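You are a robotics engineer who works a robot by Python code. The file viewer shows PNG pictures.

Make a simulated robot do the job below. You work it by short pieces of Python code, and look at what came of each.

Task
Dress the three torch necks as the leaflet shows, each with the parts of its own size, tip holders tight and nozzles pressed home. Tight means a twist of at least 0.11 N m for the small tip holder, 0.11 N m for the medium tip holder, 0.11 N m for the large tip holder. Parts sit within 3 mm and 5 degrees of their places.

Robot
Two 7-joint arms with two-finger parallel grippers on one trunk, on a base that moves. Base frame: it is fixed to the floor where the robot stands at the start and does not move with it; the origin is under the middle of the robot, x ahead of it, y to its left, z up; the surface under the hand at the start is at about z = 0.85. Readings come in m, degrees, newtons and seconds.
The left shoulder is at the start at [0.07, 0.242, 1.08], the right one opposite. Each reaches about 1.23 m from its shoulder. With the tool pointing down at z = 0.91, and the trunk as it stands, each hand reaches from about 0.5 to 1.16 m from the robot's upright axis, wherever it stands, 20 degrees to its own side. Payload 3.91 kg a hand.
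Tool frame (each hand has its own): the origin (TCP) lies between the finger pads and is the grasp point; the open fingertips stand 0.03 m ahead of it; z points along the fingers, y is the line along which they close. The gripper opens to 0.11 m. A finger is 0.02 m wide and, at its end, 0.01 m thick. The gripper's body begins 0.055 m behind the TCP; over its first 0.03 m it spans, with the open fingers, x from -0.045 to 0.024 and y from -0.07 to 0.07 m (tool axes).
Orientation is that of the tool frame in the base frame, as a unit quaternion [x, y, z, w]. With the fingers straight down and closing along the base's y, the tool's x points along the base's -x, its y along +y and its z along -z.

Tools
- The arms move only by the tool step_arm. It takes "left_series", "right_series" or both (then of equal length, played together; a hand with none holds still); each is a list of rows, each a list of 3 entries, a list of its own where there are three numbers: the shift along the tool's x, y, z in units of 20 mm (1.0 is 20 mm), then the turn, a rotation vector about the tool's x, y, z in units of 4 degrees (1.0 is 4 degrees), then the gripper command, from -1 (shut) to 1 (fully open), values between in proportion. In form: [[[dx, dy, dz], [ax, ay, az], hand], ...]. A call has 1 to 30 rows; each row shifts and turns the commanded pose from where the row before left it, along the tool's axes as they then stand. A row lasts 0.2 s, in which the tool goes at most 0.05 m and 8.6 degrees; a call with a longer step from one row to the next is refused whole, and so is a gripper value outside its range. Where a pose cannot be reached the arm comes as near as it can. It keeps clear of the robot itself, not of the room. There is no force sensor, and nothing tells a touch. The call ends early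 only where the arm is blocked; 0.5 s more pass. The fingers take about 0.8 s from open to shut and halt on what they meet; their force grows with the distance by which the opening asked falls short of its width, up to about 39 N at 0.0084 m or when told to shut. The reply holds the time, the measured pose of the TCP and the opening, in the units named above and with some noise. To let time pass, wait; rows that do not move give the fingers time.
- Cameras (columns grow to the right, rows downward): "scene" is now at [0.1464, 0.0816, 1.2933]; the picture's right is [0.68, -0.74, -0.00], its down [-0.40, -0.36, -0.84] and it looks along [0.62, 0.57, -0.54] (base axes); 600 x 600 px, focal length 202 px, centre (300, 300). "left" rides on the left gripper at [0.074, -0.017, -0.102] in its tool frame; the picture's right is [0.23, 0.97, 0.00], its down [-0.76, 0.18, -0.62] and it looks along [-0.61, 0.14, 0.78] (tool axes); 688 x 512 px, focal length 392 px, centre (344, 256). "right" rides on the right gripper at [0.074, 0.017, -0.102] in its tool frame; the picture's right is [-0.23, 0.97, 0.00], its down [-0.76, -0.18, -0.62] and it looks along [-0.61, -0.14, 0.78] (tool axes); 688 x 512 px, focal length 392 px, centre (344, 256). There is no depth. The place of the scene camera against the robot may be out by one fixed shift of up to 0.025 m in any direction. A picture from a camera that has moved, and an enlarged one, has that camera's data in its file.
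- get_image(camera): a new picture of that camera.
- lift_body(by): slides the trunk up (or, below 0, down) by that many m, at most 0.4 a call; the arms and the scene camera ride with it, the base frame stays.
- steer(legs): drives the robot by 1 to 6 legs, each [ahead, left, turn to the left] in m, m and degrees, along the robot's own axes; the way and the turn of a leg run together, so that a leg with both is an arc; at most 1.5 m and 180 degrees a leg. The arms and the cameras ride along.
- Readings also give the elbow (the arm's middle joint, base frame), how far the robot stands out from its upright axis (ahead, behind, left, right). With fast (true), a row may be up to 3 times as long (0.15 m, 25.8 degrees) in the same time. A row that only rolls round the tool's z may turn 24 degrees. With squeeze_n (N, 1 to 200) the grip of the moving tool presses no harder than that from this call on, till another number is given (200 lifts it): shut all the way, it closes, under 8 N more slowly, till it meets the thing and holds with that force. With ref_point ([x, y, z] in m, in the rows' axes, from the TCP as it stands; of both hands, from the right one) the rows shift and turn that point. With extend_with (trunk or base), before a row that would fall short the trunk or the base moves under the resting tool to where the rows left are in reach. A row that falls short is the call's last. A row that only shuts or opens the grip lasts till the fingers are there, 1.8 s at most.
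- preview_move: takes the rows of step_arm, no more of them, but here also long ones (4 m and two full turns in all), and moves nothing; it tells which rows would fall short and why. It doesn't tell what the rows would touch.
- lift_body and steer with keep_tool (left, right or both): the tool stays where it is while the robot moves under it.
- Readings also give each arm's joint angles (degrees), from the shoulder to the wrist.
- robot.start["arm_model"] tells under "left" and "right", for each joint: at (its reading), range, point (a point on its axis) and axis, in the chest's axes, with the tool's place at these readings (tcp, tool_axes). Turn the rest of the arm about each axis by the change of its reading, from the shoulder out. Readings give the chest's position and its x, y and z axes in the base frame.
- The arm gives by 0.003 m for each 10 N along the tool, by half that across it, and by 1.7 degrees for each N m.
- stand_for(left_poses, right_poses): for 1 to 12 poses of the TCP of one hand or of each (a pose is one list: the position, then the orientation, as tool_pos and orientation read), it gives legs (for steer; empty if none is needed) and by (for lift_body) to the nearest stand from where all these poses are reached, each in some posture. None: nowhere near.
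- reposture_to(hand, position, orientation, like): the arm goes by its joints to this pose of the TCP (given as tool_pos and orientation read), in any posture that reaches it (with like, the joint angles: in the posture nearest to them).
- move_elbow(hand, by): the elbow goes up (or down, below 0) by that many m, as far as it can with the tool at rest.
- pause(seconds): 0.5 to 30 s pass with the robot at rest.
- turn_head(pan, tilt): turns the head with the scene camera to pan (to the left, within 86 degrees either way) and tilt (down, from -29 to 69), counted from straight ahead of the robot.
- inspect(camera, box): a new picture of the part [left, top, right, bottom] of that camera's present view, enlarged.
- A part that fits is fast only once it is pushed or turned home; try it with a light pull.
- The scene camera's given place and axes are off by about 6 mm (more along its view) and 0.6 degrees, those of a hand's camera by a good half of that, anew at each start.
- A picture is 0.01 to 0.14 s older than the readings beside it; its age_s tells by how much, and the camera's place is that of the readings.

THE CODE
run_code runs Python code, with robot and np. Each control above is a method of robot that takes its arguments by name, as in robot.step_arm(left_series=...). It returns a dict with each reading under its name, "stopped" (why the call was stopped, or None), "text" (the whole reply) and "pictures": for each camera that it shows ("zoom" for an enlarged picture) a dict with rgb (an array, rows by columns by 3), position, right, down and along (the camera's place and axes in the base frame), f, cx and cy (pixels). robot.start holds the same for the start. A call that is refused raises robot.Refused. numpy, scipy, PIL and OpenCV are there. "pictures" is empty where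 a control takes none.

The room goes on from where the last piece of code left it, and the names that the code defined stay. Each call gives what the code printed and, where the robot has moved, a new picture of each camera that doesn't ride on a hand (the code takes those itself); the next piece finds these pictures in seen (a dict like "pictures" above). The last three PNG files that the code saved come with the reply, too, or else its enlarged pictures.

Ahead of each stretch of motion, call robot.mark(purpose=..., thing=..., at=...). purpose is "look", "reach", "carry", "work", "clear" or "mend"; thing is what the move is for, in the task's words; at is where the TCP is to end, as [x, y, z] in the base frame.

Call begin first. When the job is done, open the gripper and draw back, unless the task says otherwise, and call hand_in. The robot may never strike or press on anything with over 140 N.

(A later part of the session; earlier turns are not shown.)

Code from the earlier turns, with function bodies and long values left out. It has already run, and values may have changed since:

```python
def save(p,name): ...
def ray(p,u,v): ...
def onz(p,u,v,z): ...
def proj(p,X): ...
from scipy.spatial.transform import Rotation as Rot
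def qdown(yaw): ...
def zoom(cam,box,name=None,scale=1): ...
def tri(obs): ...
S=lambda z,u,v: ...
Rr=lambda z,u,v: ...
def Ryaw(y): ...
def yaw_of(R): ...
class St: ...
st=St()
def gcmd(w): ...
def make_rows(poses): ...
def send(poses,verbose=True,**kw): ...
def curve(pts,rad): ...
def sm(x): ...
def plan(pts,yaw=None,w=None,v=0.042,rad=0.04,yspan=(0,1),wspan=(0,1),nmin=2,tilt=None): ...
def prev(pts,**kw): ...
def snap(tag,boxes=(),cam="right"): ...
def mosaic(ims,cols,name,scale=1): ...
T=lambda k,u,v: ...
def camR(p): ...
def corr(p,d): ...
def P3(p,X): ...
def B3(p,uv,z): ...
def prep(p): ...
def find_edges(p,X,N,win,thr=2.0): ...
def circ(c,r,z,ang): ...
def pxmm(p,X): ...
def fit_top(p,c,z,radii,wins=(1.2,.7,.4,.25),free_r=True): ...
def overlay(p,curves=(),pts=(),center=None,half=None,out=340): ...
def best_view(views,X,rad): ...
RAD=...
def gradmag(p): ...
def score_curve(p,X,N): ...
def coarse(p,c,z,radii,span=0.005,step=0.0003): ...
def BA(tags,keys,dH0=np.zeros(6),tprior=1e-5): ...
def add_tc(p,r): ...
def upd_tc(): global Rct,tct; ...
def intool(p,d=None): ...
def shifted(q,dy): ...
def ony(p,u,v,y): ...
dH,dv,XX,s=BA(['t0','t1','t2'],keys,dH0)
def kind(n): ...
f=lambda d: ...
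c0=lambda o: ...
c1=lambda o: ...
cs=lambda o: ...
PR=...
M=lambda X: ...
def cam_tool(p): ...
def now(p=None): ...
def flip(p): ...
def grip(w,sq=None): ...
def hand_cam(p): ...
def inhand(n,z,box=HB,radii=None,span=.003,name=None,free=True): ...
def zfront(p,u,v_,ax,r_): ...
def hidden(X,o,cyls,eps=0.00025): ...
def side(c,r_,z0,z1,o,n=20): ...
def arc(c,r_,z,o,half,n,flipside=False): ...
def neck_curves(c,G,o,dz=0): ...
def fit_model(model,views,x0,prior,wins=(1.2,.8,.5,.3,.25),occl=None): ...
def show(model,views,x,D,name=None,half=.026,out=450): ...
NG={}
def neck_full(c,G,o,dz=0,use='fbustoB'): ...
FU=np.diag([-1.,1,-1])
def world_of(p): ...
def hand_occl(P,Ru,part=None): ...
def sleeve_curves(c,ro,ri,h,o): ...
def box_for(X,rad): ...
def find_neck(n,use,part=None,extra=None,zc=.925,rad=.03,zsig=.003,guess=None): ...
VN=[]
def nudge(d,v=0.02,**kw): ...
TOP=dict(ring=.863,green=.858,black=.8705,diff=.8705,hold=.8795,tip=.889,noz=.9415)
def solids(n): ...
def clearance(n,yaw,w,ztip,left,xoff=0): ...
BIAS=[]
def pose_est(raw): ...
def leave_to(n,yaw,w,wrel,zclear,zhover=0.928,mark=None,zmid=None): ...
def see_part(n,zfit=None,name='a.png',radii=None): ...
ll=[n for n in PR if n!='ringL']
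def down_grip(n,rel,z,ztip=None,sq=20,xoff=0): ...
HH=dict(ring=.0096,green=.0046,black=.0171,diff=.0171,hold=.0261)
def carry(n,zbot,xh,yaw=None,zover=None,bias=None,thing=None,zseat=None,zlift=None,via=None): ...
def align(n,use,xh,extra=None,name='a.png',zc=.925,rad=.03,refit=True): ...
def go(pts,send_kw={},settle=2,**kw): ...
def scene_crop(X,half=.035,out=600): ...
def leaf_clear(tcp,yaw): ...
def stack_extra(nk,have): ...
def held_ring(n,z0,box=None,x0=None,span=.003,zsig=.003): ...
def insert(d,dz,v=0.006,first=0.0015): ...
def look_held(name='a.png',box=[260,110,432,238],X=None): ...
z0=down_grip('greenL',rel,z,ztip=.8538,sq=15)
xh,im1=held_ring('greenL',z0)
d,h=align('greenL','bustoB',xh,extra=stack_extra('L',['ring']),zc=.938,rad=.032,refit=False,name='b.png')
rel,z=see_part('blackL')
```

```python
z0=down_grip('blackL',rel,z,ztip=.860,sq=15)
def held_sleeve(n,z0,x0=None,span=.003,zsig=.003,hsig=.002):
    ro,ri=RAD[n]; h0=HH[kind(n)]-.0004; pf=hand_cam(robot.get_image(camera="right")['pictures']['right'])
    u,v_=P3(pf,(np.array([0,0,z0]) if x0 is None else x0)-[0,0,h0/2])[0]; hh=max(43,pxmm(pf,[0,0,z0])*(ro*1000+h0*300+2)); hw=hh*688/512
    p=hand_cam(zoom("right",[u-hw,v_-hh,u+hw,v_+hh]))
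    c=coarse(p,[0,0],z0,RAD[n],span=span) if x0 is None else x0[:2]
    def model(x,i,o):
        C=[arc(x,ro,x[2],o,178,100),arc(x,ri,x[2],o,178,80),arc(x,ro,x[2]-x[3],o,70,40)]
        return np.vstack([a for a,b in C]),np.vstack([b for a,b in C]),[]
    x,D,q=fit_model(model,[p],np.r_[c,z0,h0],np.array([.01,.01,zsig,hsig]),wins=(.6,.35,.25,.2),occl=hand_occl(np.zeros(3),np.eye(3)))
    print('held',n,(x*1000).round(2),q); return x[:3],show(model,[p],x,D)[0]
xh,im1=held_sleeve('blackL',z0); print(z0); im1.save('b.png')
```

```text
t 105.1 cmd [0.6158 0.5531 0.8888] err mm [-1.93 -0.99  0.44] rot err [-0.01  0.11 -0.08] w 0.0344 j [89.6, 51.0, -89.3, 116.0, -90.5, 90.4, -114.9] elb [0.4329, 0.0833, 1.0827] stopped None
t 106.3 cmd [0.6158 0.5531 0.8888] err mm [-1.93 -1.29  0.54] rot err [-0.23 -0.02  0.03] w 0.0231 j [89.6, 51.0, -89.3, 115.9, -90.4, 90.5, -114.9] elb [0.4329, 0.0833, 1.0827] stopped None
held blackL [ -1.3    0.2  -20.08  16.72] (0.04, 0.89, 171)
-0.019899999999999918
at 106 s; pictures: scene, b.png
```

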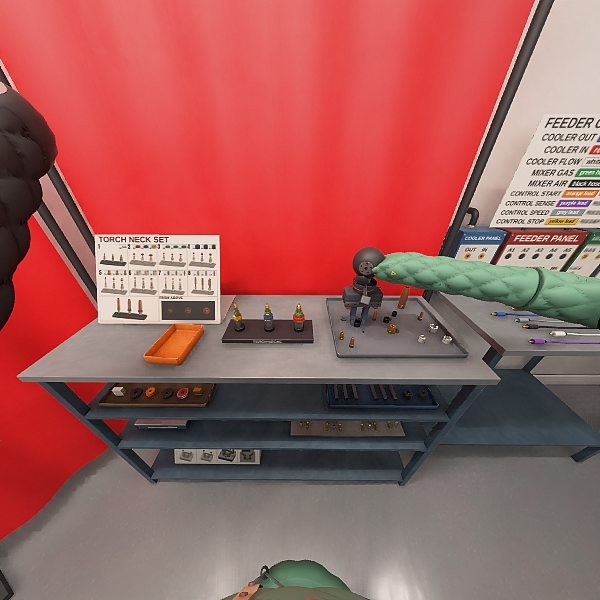

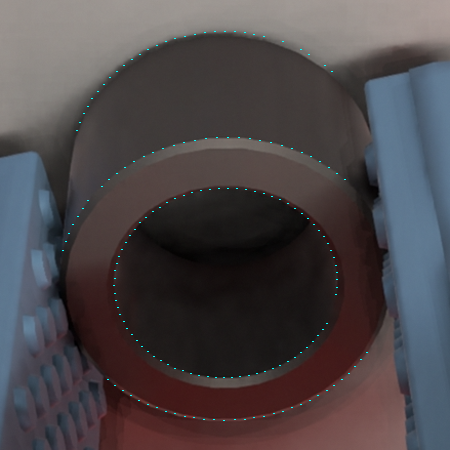

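```python
ZS=dict(ring=(.9107,.9207),green=(.9328,.9378),black=(.9378,.9553),diff=(.9627,.9802))
OFFS={}
def find_neck2(nk,use,have,part=None,zc=.93,rad=.034,span=.003,more=None):
    raw=zoom("right",box_for(np.r_[NG[nk][:2],zc],rad)); p=corr(raw,dH); P,Ru=world_of(raw); occ=hand_occl(P,Ru,part); o=np.array(p['position'])
    def model(x,i,o):
        X,N,cyl=neck_full(x[:2],NG[nk][2:14],o,dz=x[2],use=use); C=[(X,N)]
        for j,k in enumerate(have):
            c=x[:2]+x[3+2*j:5+2*j]; ro=RAD[k+nk][0]; z0,z1=ZS[k]; cyl=cyl+[(c[0],c[1],ro,z0+x[2],z1-.0004+x[2])]
            C+=[arc(c,ro,z1-.0004+x[2],o,150,70)]
            if k in('ring','green'): C+=[arc(c,ro,z0+.0004+x[2],o,60,24)]
            else: C+=[side(c,ro,z0+.002+x[2],z1-.002+x[2],o,10)]
        if more:
            C2,c2=more(x,o); C+=C2; cyl=cyl+c2
        return np.vstack([a for a,b in C]),np.vstack([b for a,b in C]),cyl
    x0=np.r_[NG[nk][:2],0.,np.concatenate([OFFS.get(k+nk,np.zeros(2)) for k in have])]
    # start from the mean of both readings
    x0[:3]+=(P-np.array(st.last['right_tool_pos']))/2
    X,N,cyl=model(x0,0,o); m=~hidden(X,o,cyl)&~occ(X,o,0); X,N=X[m],N[m]
    g=np.arange(-span,span+1e-6,.00025); _,a,b=max((score_curve(p,X+[a,b,0],N),a,b) for a in g for b in g)
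    x1=x0.copy(); x1[:2]+=[a,b]
    x,D,q=fit_model(model,[p],x1,np.r_[.01,.01,.001,[.0002]*(2*len(have))],wins=(.5,.4,.3,.25),occl=occ)
    for j,k in enumerate(have): OFFS[k+nk]=np.clip(x[3+2*j:5+2*j],-.0005,.0005)
    print('neck',nk,'off mm',((x[:3]-np.r_[NG[nk][:2],0])*1000).round(2),'parts',(x[3:]*1000).round(2),q,'tilt',np.degrees(Rot.from_matrix(Ru@(Ryaw(st.yaw)@FU).T).as_rotvec()).round(2))
    return x[:3],P,Ru,show(model,[p],x,D,out=640)[0]
def align2(n,use,have,xh,name='a.png',refit=held_sleeve,part=None,**kw):
    ims=[]
    if refit: xn,im1=refit(n,xh[2],x0=xh); ims.append(im1)
    bot=xh-[0,0,HH[kind(n)]]
    x,P,Ru,im2=find_neck2(n[-1],use,have,part=part or [(xh,PR[n],bot[2],xh[2])],**kw)
    B=P+Ru@bot; d=x[:2]-B[:2]; h=B[2]-x[2]; true=P-(x-np.r_[NG[n[-1]][:2],0])
    print('delta mm',(d*1000).round(2),'bottom height',round(h,5),'bias mm',((true-st.p)*1000).round(2))
    if name: mosaic(ims+[im2],2,name)
    BIAS.append((n,st.p.copy(),st.yaw,true-st.p))
    return d,h
NB_=np.array([-0.0008,-0.0008,0.0003])
r=carry('blackL',0.9585,xh,thing="large black sleeve",zseat=.938)
d,h=align2('blackL','bvoB',['ring','green'],xh)
```

```text
t 110.0 cmd [0.5519 0.741  0.9954] err mm [-0.66 -1.38  1.12] rot err [-0.23 -0.02  0.03] w 0.0231 j [97.4, 31.9, -86.0, 113.4, -81.4, 94.8, -97.8] elb [0.5116, 0.239, 1.147] stopped None
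held blackL [ -1.28   0.22 -20.07  15.9 ] (0.02, 0.97, 177)
neck L off mm [-0.13  0.28 -0.58] parts [-0.72  0.37 -0.44  0.42] (0.046, 0.95, 224) tilt [-0.17  0.   -0.01]
delta mm [0.24 1.26] bottom height 0.95832 bias mm [-1.03 -1.96  0.12]
at 110 s; pictures: scene, a.png
```

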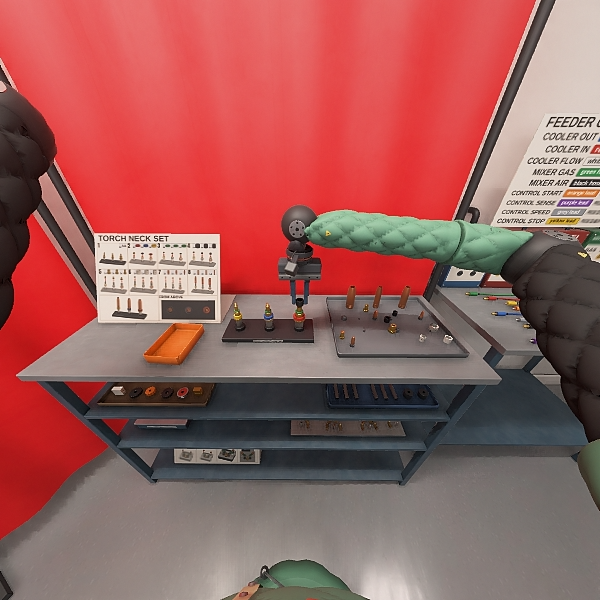

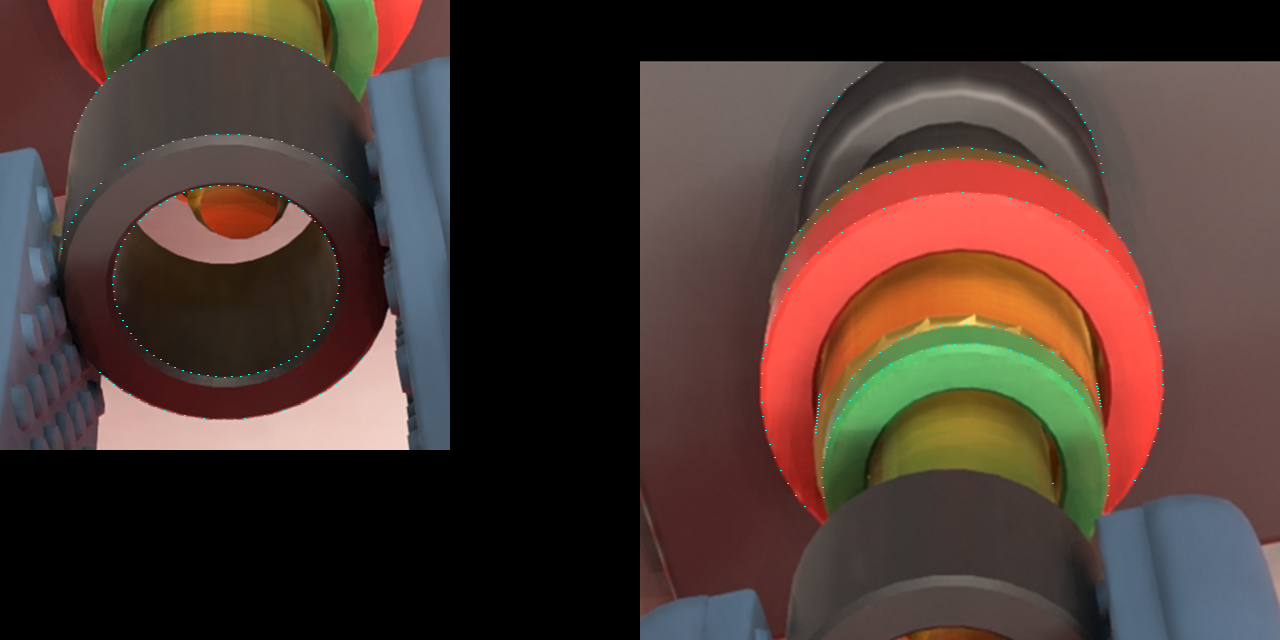

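```python
print([(i,a[0],a[1]) for i,a in enumerate(VN)])
def refine(nk,idx):
    views=[corr(VN[i][2],dH) for i in idx]; nv=len(idx)
    def model(x,i,o):
        t=x[12+3*i:15+3*i]; use=VN[idx[i]][1]; X,N,cyl=neck_full(t[:2],x[:12],o,dz=t[2],use=use)
        if 'f' not in use: cyl=cyl+[(t[0],t[1],PR['ring'+nk]+.0004,.9107+t[2],.9207+t[2])]
        return X,N,cyl
    x0=np.r_[NG[nk][2:14],np.concatenate([VN[i][4] for i in idx])]
    pr=np.r_[[.00005]*5,.00002,.00005,.0003,.00005,.0002,.001,.001,[.002]*(3*nv)]
    x,D,q=fit_model(model,views,x0,pr,wins=(.4,.3,.25,.2),occl=lambda X,o,i: VN[idx[i]][3](X,o,0))
    print(nk,(x[:12]*1000).round(2),'\n   was',(x0[:12]*1000).round(2),q,((x-x0)[12:]*1000).round(2)); return x[:12],show(model,views,x,D,out=400)
ims=[]; GN={}
for nk in 'LMS':
    idx=[i for i,a in enumerate(VN) if a[0]==nk and a[1][0] in 'fb']
    if nk=='M': idx=[idx[1],idx[-1]]
    GN[nk],im=refine(nk,idx); ims+=im
mosaic(ims,4,'a.png')
```

```text
[(0, 'L', 'fbustoB'), (1, 'L', 'fbustoB'), (2, 'L', 'ustoB'), (3, 'M', 'fbustoB'), (4, 'M', 'fbustoB'), (5, 'M', 'fbustoB'), (6, 'M', 'fbustoB'), (7, 'M', 'fbustoB'), (8, 'M', 'ustoB'), (9, 'S', 'fbusoB'), (10, 'S', 'usoB'), (11, 'S', 'busoB'), (12, 'S', 'busoB'), (13, 'S', 'svoB'), (14, 'M', 'bustoB'), (15, 'L', 'bustoB'), (16, 'L', 'bustoB')]
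L [ 18.26  12.67   7.77   4.02   3.02 910.71 932.79 954.91 964.36  17.01 866.72 905.58] 
   was [ 18.18  12.6    7.72   4.     3.06 910.7  932.8  954.7  964.4   17.   866.7  905.7 ] (0.044, 0.97, 818) [ 0.32 -0.01 -0.86  0.25 -0.01 -0.42  0.24 -0.01 -0.41  0.22 -0.01 -0.34]
M [ 14.8   10.24   6.28   3.04   2.02 910.7  932.76 954.92 964.4   16.94 866.71 905.55] 
   was [ 14.8   10.21   6.25   2.92   2.04 910.7  932.8  954.7  964.4   17.   866.7  905.7 ] (0.036, 0.96, 376) [ 0.01 -0.04 -0.07  0.07 -0.06 -0.12]
S [ 11.91   8.31   5.11   2.47   1.2  910.7  932.76 954.76 964.4   16.98 866.34 905.29] 
   was [ 11.91   8.25   5.06   2.5    1.2  910.7  932.8  954.7  964.4   17.   866.7  905.7 ] (0.027, 0.96, 399) [-0.01 -0.31 -0.55  0.18 -0.26 -0.51  0.2  -0.3  -0.62]
at 110 s; pictures: a.png
```

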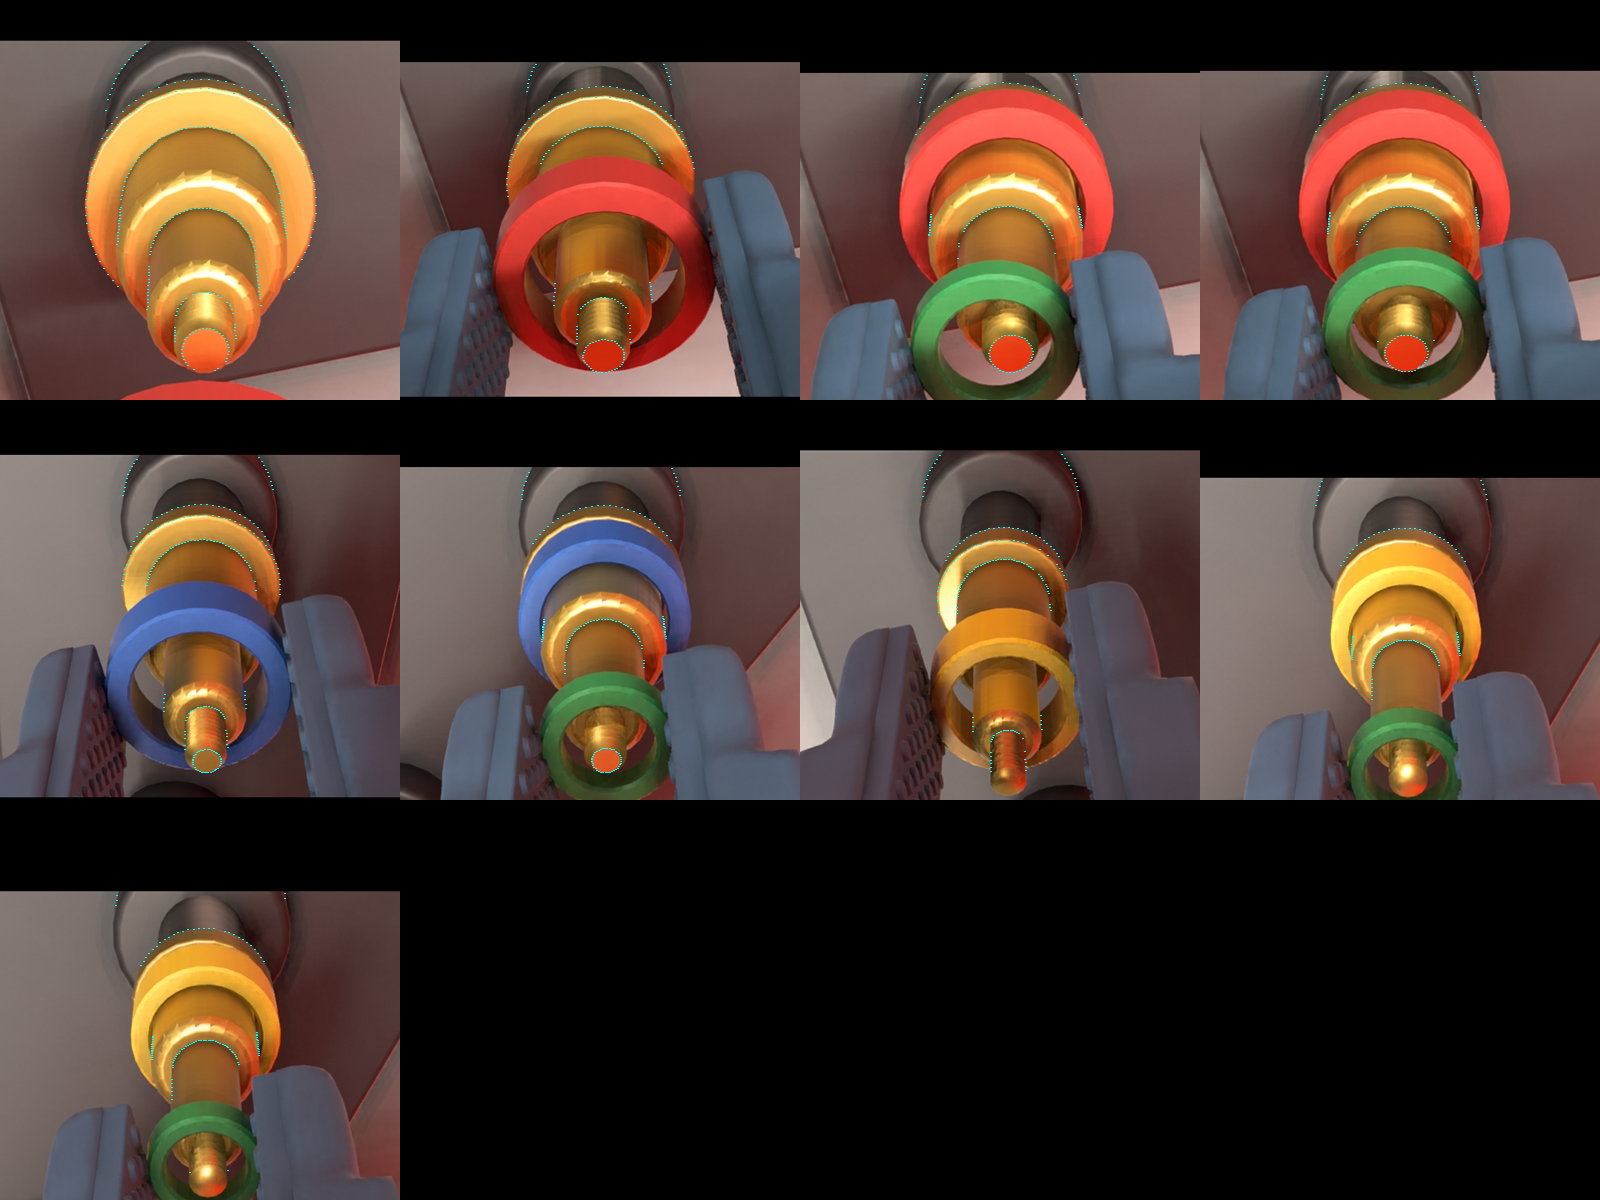

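```python
for nk in 'LMS': NG[nk][2:14]=GN[nk]*.6+NG[nk][2:14]*.4
HH.update(black=.0165,diff=.0165,ring=.0095,green=.0045); ZS['black']=(.9378,.9548); TOP['black']=TOP['diff']=.8701
xh,_=held_sleeve('blackL',xh[2],x0=xh)
d,h=align2('blackL','bvoB',['ring','green'],xh,refit=None,name=None); d=d+[-.0002,0]
r=go([st.p+[d[0],d[1],0.9565-h]],nmin=1)
d,h=align2('blackL','bvoB',['ring','green'],xh,refit=None,name='b.png'); d=d+[-.0002,0]
if np.linalg.norm(d)<.0009:
    r=insert(d*.8,0.9373-h,first=.0005); look_held(X=np.r_[NG['L'][:2],.945])
```

```text
held blackL [ -1.27   0.22 -20.08  15.9 ] (0.018, 0.97, 178)
neck L off mm [-0.05  0.28 -0.6 ] parts [-0.79  0.37 -0.51  0.42] (0.04, 0.97, 228) tilt [-0.17  0.   -0.01]
delta mm [0.29 1.24] bottom height 0.95893 bias mm [-1.12 -1.96  0.14]
t 110.6 cmd [0.552  0.7422 0.9929] err mm [-1.35 -2.12  1.16] rot err [-0.24  0.1   0.03] w 0.0231 j [97.2, 31.7, -86.1, 113.3, -81.6, 94.7, -97.6] elb [0.516, 0.2399, 1.1438] stopped None
neck L off mm [-0.49  1.22  1.  ] parts [-0.78  0.35 -0.49  0.42] (0.039, 0.98, 221) tilt [-0.19  0.07 -0.02]
delta mm [ 0.43 -0.56] bottom height 0.95614 bias mm [-1.3  -1.39 -0.22]
t 112.3 cmd [0.5521 0.7418 0.9741] err mm [-1.63 -1.68  1.  ] rot err [-0.23 -0.02  0.03] w 0.0231 j [96.0, 31.9, -86.8, 113.8, -83.1, 93.8, -97.6] elb [0.5143, 0.2417, 1.1313] stopped None
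at 112 s; pictures: scene, b.png, a.png
```

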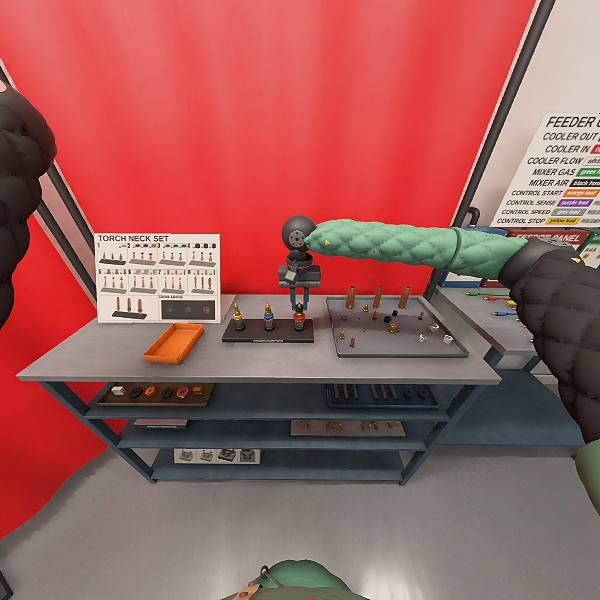

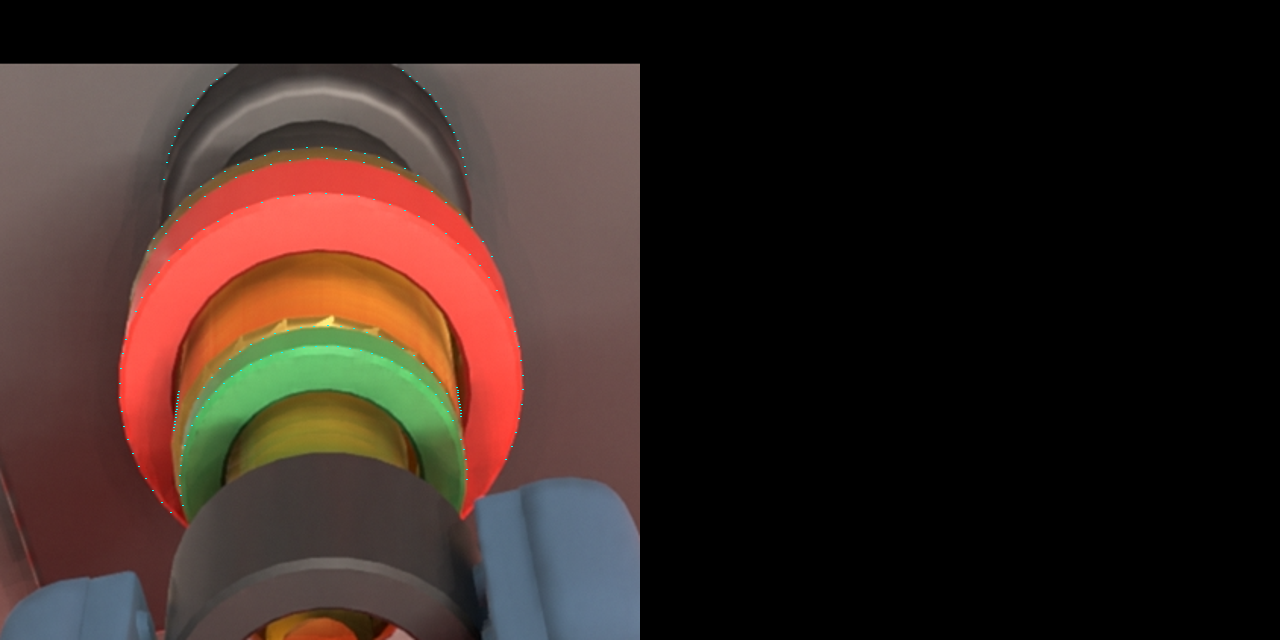

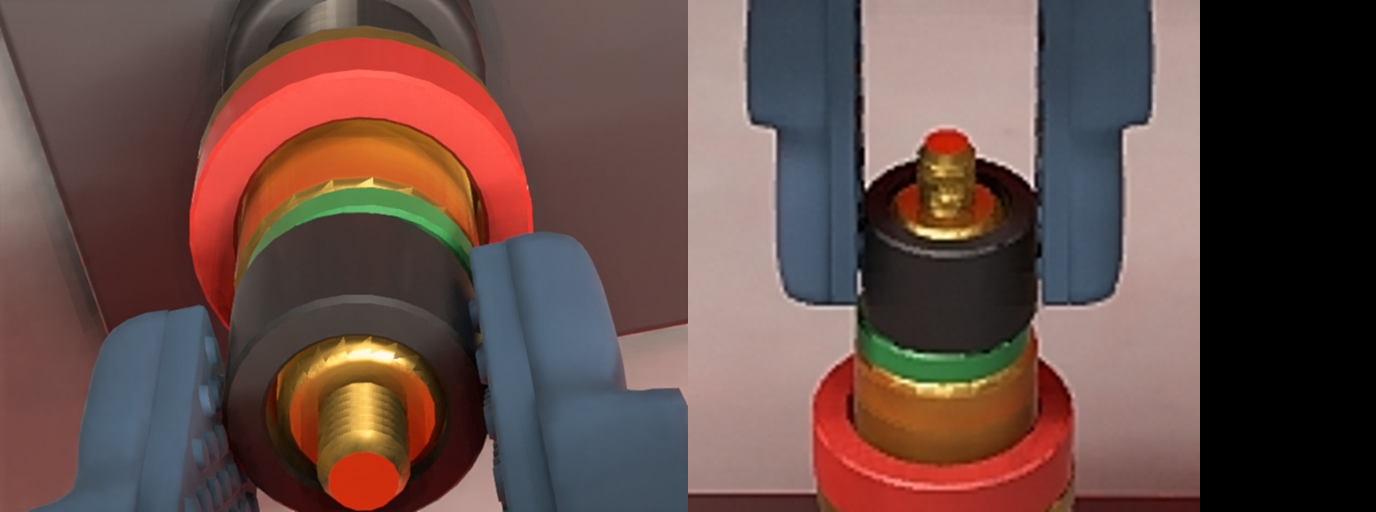

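```python
ll.remove('blackL')
r=leave_to('blackM',-51,.029,.034,1.002,mark=("large black sleeve","medium black sleeve"),zmid=1.0)
rel,z=see_part('blackM',zfit=.8696)
```

```text
t 112.9 cmd [0.5521 0.7418 0.9741] err mm [-1.13 -1.68  0.  ] rot err [-0.24  0.1   0.03] w 0.0343 j [95.9, 31.9, -86.8, 113.8, -83.1, 93.8, -97.6] elb [0.5179, 0.239, 1.1362] stopped None
t 116.8 cmd [0.6489 0.4488 0.9265] err mm [-1.04 -1.09  1.2 ] rot err [0.2  0.16 0.07] w 0.0299 j [95.0, 59.7, -90.9, 113.1, -86.5, 91.7, -66.7] elb [0.3751, 0.0207, 1.1008] stopped None
part blackM [0.65   0.4491 0.8687] map [0.6489 0.4488 0.8701] z est [0.9277 0.9265 0.9269 0.9282] 0.9274 rel mm [1.1  2.11] (0.036, 0.97, 171) tilt [0.25 0.03 0.17]
at 117 s; pictures: scene, a.png
```

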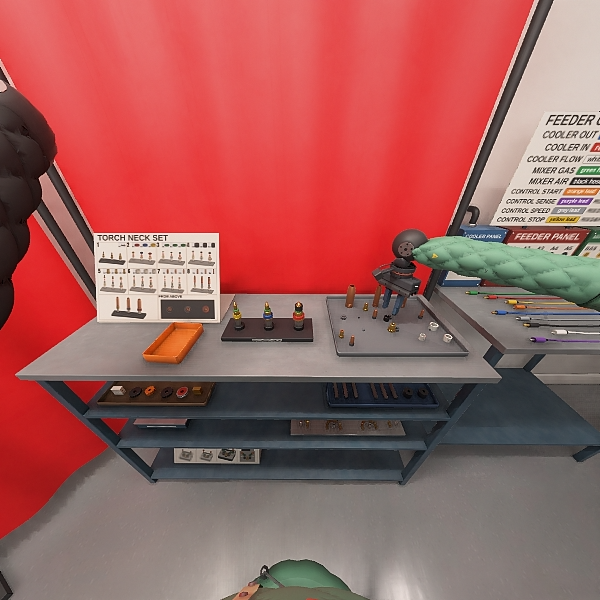

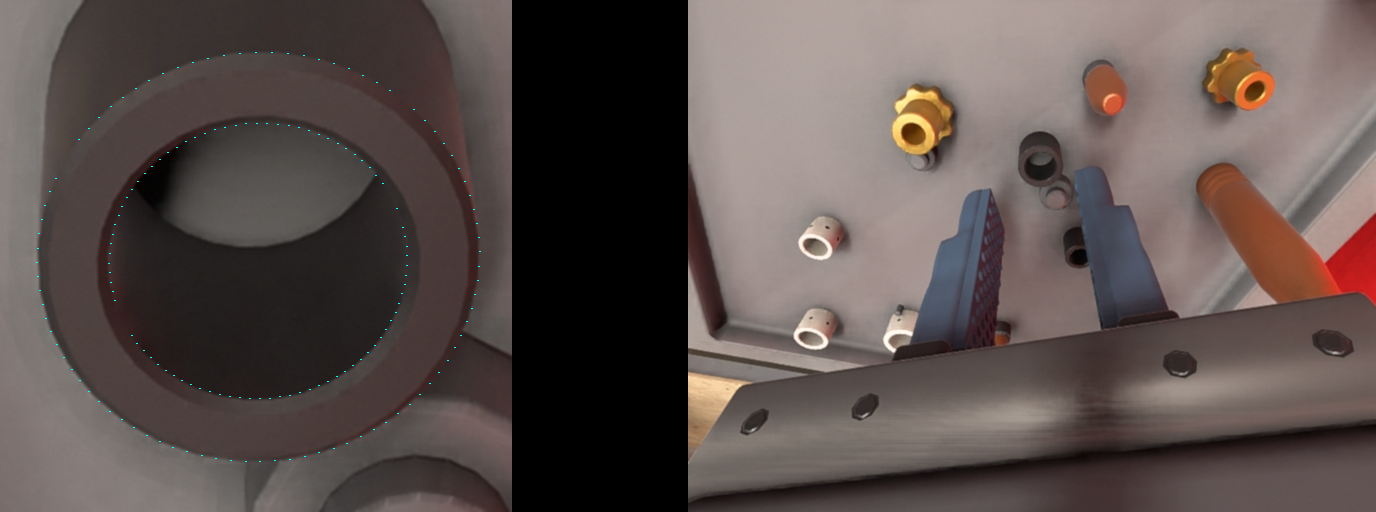

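```python
z0=down_grip('blackM',rel,z,ztip=.862,sq=15)
xh,im1=held_sleeve('blackM',z0); print(z0); im1.save('b.png')
assert abs(xh[2]-z0)<.0015 and abs(xh[0])<.003 and .017<st.last['right_gripper_width']<.021
NB_=np.array([-0.0014,0.0,0.0003])
r=carry('blackM',0.9585,xh,yaw=-40,thing="medium black sleeve",zseat=.938)
d,h=align2('blackM','bvoB',['ring','green'],xh)
```

```text
t 117.9 cmd [0.65   0.4509 0.8911] err mm [-0.25 -0.4   1.48] rot err [0.2  0.16 0.07] w 0.0299 j [92.4, 59.5, -91.7, 113.1, -88.9, 89.4, -66.5] elb [0.3788, 0.0219, 1.0863] stopped None
t 119.2 cmd [0.65   0.4509 0.8911] err mm [-0.25  0.    1.78] rot err [0.   0.   0.18] w 0.0177 j [92.4, 59.3, -91.7, 113.2, -89.2, 89.7, -66.3] elb [0.3799, 0.0216, 1.0892] stopped None
held blackM [  1.24   0.28 -21.61  15.87] (0.029, 0.95, 151)
-0.022299999999999986
t 124.3 cmd [0.5364 0.8352 0.9963] err mm [ 0.51 -1.86 -0.61] rot err [-0.11  0.04 -0.13] w 0.0177 j [99.1, 21.9, -88.0, 107.6, -80.8, 92.5, -44.9] elb [0.5336, 0.3292, 1.1618] stopped None
held blackM [  1.51   0.2  -22.08  15.92] (0.055, 0.95, 153)
neck M off mm [ 1.08 -0.75  0.77] parts [ 0.41 -0.04  0.22 -0.17] (0.056, 0.94, 262) tilt [-0.09 -0.11 -0.05]
delta mm [-1.62  1.22] bottom height 0.95711 bias mm [ 0.15 -1.16 -1.09]
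at 124 s; pictures: scene, b.png, a.png
```

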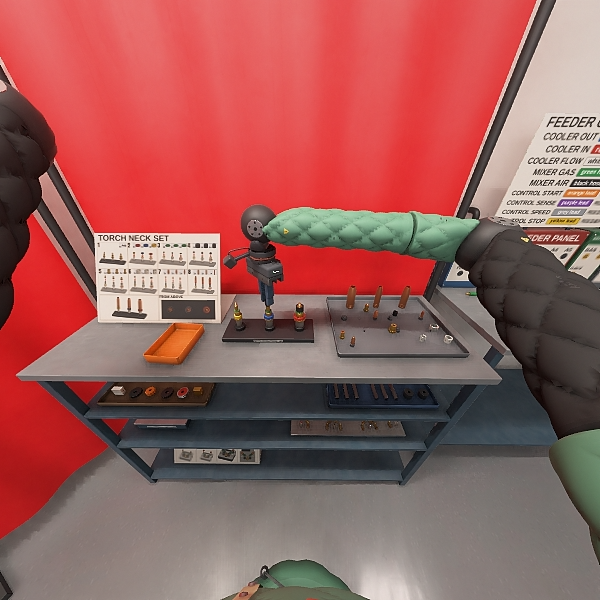

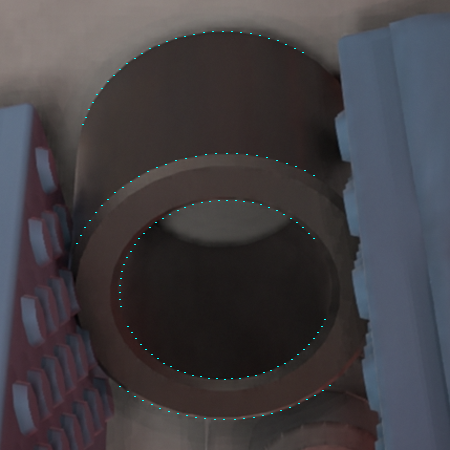

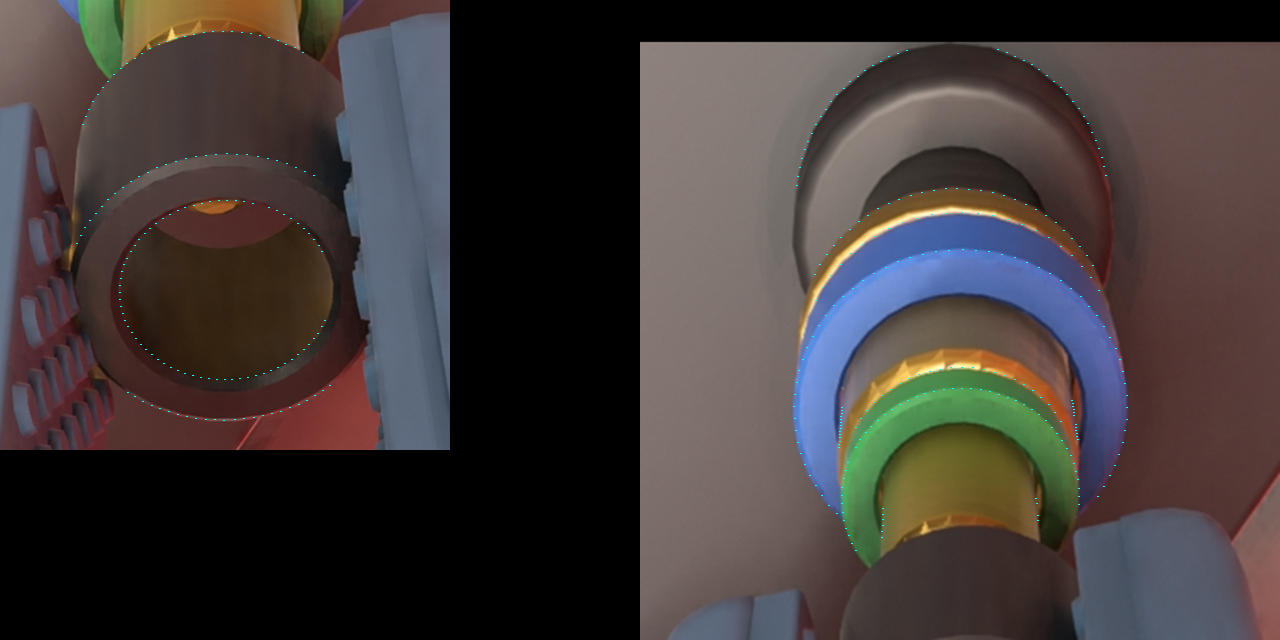

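```python
xh=np.array([.0014,.00024,-.0219])
def centre_insert(n,use,have,xh,hnear,hseat,X,tol=.0009,**kw):
    d,h=align2(n,use,have,xh,refit=None,name=None,**kw)
    if np.linalg.norm(d)>tol:
        go([st.p+[d[0]*.92,d[1]*.92,min(0,hnear-h)]],nmin=1)
        d,h=align2(n,use,have,xh,refit=None,name='b.png',**kw)
    if np.linalg.norm(d)<=tol:
        insert(d*.85,hseat-h,first=max(.0002,h-hnear)); look_held(X=X)
    else: print('NOT inserted')
centre_insert('blackM','bvoB',['ring','green'],xh,.9563,.9373,np.r_[NG['M'][:2],.945])
```

```text
neck M off mm [ 1.08 -0.75  0.75] parts [ 0.41 -0.05  0.22 -0.18] (0.056, 0.93, 261) tilt [-0.09 -0.11 -0.05]
delta mm [-1.72  1.36] bottom height 0.95684 bias mm [ 0.15 -1.16 -1.07]
t 124.9 cmd [0.5348 0.8364 0.9958] err mm [-0.11 -1.81  0.23] rot err [-0.11  0.04 -0.13] w 0.0177 j [99.1, 21.8, -87.9, 107.8, -80.8, 92.5, -44.5] elb [0.5334, 0.3317, 1.1633] stopped None
neck M off mm [ 0.63  0.04 -0.02] parts [ 0.42 -0.04  0.26 -0.15] (0.058, 0.93, 231) tilt [-0.2  -0.05 -0.06]
delta mm [0.78 0.31] bottom height 0.95648 bias mm [-0.73 -1.29 -0.89]
t 126.6 cmd [0.5355 0.8367 0.9766] err mm [-1.77 -1.18 -0.49] rot err [-0.04 -0.11 -0.13] w 0.0178 j [98.5, 21.8, -89.3, 108.2, -81.9, 91.1, -44.4] elb [0.5337, 0.3318, 1.1581] stopped None
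at 127 s; pictures: scene, b.png, a.png
```

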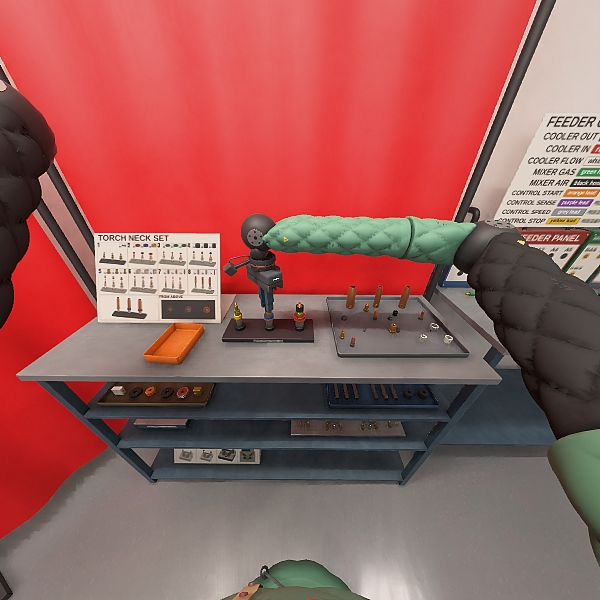

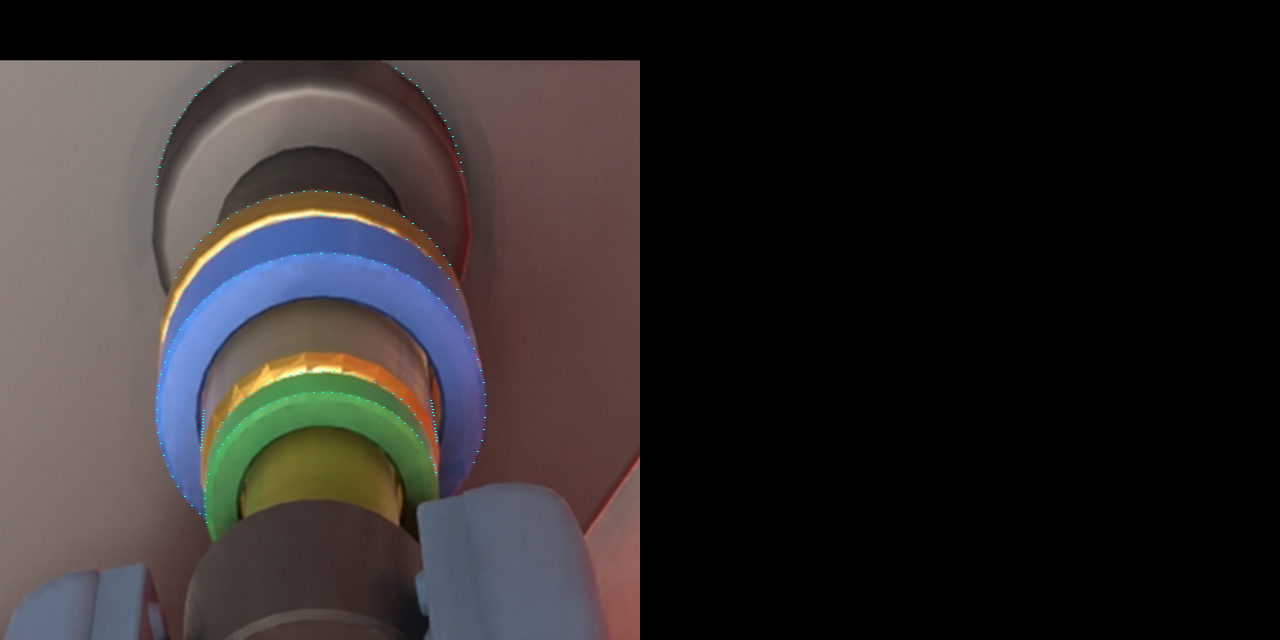

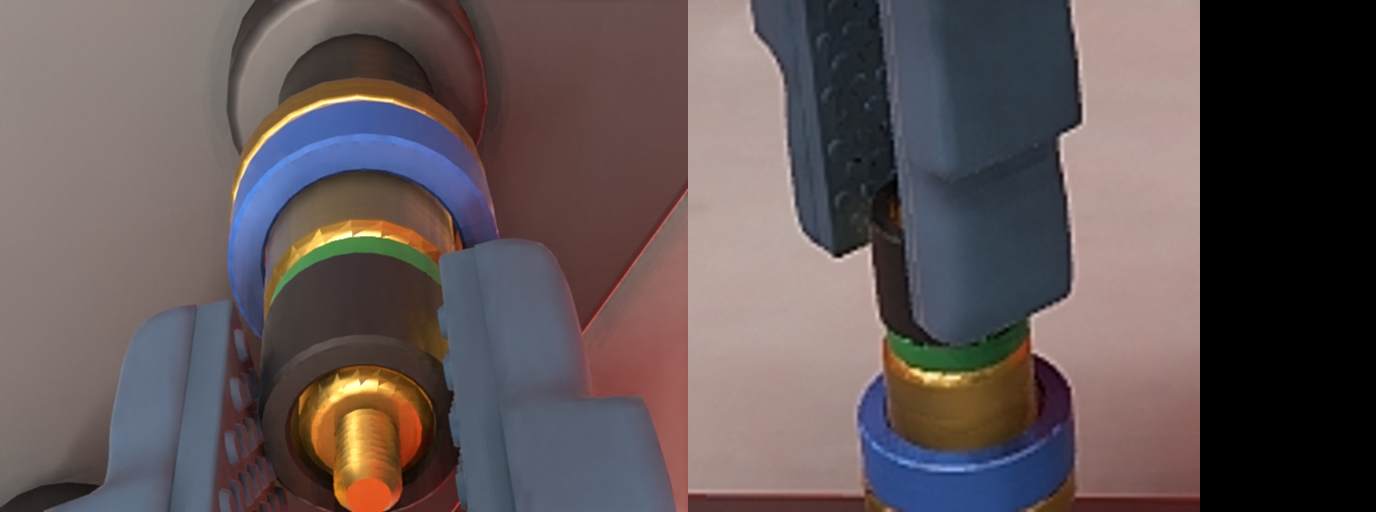

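```python
ll.remove('blackM')
r=leave_to('blackS',-33,.025,.029,1.002,mark=("medium black sleeve","small black sleeve"),zmid=1.015)
rel,z=see_part('blackS',zfit=.8696)
```

```text
t 127.5 cmd [0.5355 0.8367 0.9766] err mm [-2.27 -1.38 -0.59] rot err [-0.11  0.04 -0.13] w 0.0287 j [98.5, 21.8, -89.3, 108.2, -81.8, 91.2, -44.3] elb [0.5337, 0.3318, 1.1581] stopped None
t 132.6 cmd [0.6898 0.4133 0.9265] err mm [-1.11 -1.64 -0.1 ] rot err [-0.22  0.07  0.12] w 0.0247 j [94.0, 60.2, -90.3, 107.5, -87.6, 92.2, -90.8] elb [0.3723, 0.0163, 1.1003] stopped None
part blackS [0.6898 0.4139 0.8687] map [0.6898 0.4133 0.8701] z est [0.9264 0.9258 0.9261 0.9282] 0.9267 rel mm [0.51 1.37] (0.016, 0.89, 169) tilt [-0.18 -0.16  0.21]
at 133 s; pictures: scene, a.png
```

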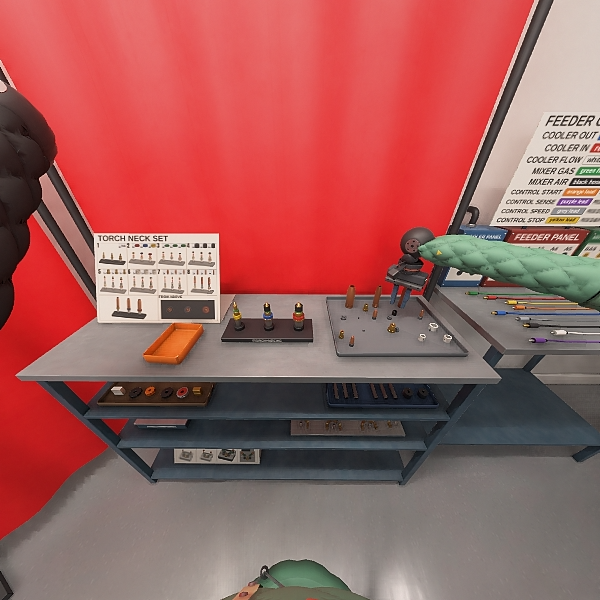

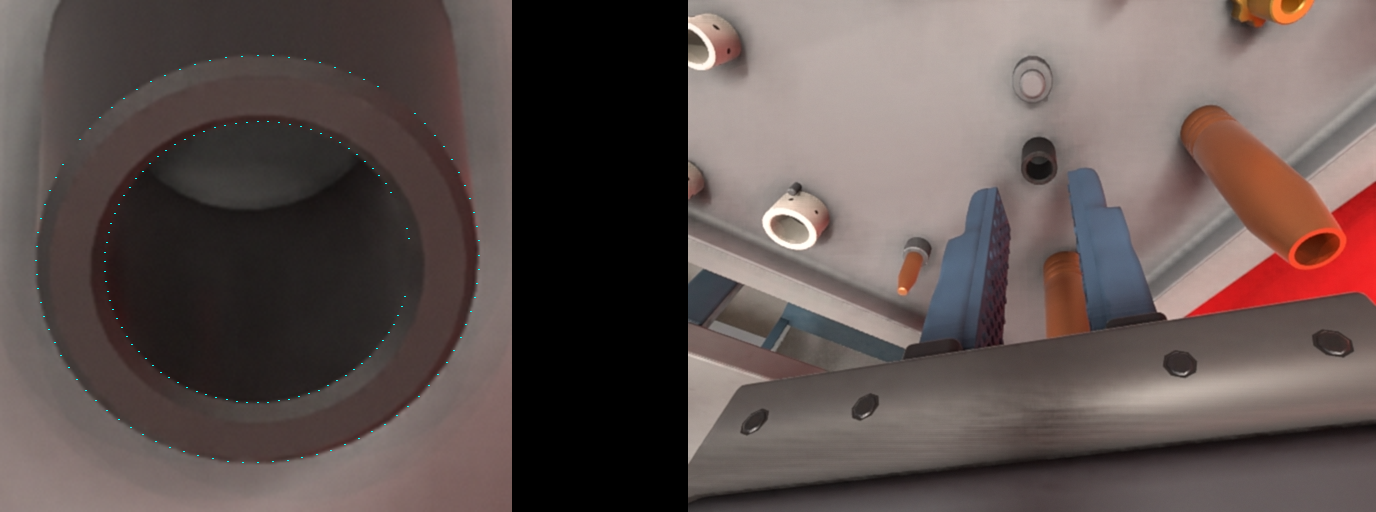

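```python
z0=down_grip('blackS',rel,z,ztip=.863,sq=15)
xh,im1=held_sleeve('blackS',z0); print(z0); im1.save('b.png')
assert abs(xh[2]-z0)<.0015 and abs(xh[0])<.003 and .013<st.last['right_gripper_width']<.017
NB_=np.array([-0.0006,-0.0003,-0.0003])
r=carry('blackS',0.9675,xh,thing="small black sleeve",zseat=.938)
d,h=align2('blackS','bvoB',['ring','green'],xh)
```

```text
t 133.5 cmd [0.6903 0.4147 0.8928] err mm [-3.73 -0.82 -0.07] rot err [-0.14 -0.08  0.12] w 0.0247 j [91.5, 60.3, -91.0, 107.7, -89.7, 89.9, -90.7] elb [0.3728, 0.0175, 1.0861] stopped None
t 134.7 cmd [0.6903 0.4147 0.8928] err mm [-3.63 -0.72  0.33] rot err [-0.11  0.03  0.23] w 0.0146 j [91.5, 60.2, -90.9, 107.6, -89.5, 90.0, -90.8] elb [0.3728, 0.0175, 1.0861] stopped None
held blackS [  0.75   0.18 -22.67  16.06] (0.026, 1.0, 142)
-0.023299999999999987
t 140.3 cmd [0.5224 0.9296 1.007 ] err mm [-0.62 -1.69 -0.97] rot err [-0.08  0.14  0.23] w 0.0146 j [100.0, 11.8, -87.7, 99.7, -79.9, 92.5, -49.9] elb [0.537, 0.4243, 1.1753] stopped None
held blackS [  0.77   0.16 -22.7   16.  ] (0.038, 0.94, 141)
neck S off mm [-0.26 -2.09  0.34] parts [ 0.36 -0.25 -0.27 -0.04] (0.047, 0.95, 294) tilt [-0.14  0.05  0.13]
delta mm [-0.66 -0.38] bottom height 0.96648 bias mm [ 0.09  0.18 -1.32]
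at 140 s; pictures: scene, b.png, a.png
```

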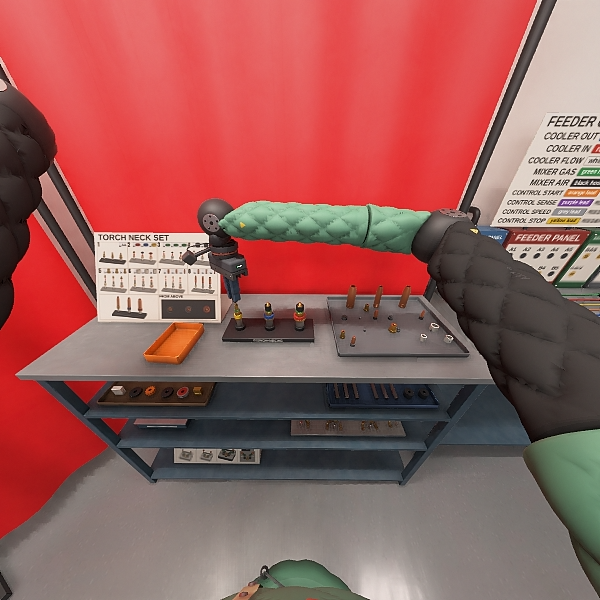

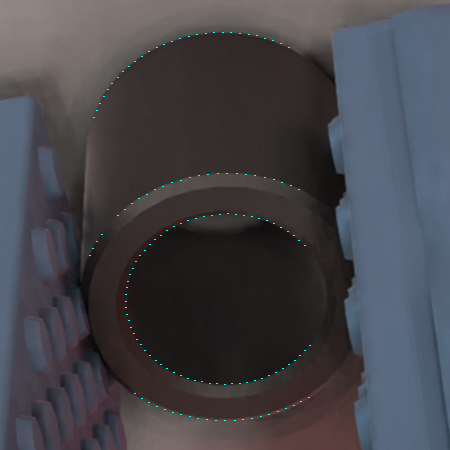

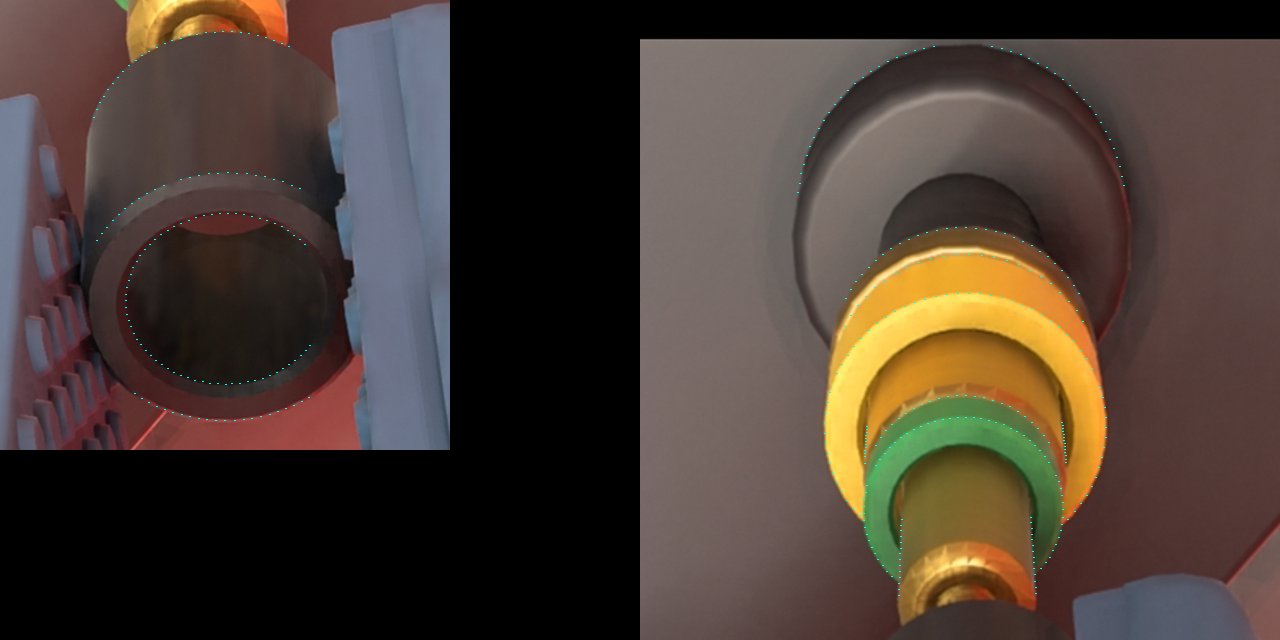

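```python
nudge([d[0]*.85,d[1]*.85,0.9565-h],v=.005)
centre_insert('blackS','bvoB',['ring','green'],xh,.9560,.9373,np.r_[NG['S'][:2],.945])
```

```text
t 141.7 cmd [0.5219 0.9293 0.997 ] err mm [-0.36 -1.76  0.31] rot err [-0.08  0.14  0.23] w 0.0146 j [99.5, 11.9, -88.1, 100.1, -80.6, 92.0, -49.6] elb [0.5387, 0.4265, 1.1666] stopped None
neck S off mm [ 0.38 -0.54 -0.14] parts [ 0.35 -0.29 -0.32 -0.1 ] (0.06, 0.89, 245) tilt [-0.09 -0.07  0.1 ]
delta mm [1.32 0.97] bottom height 0.95702 bias mm [-1.4  -0.89 -0.8 ]
t 142.4 cmd [0.5231 0.9302 0.996 ] err mm [-2.27 -1.36 -0.77] rot err [-0.08  0.14  0.23] w 0.0146 j [99.5, 11.8, -88.2, 100.1, -80.6, 92.0, -49.6] elb [0.5396, 0.4254, 1.1695] stopped None
neck S off mm [-0.11 -1.95  0.34] parts [ 0.36 -0.29 -0.28 -0.09] (0.059, 0.93, 240) tilt [-0.16  0.    0.1 ]
delta mm [ 1.21 -0.27] bottom height 0.95625 bias mm [-2.45 -0.49 -0.55]
NOT inserted
at 142 s; pictures: scene, b.png
```

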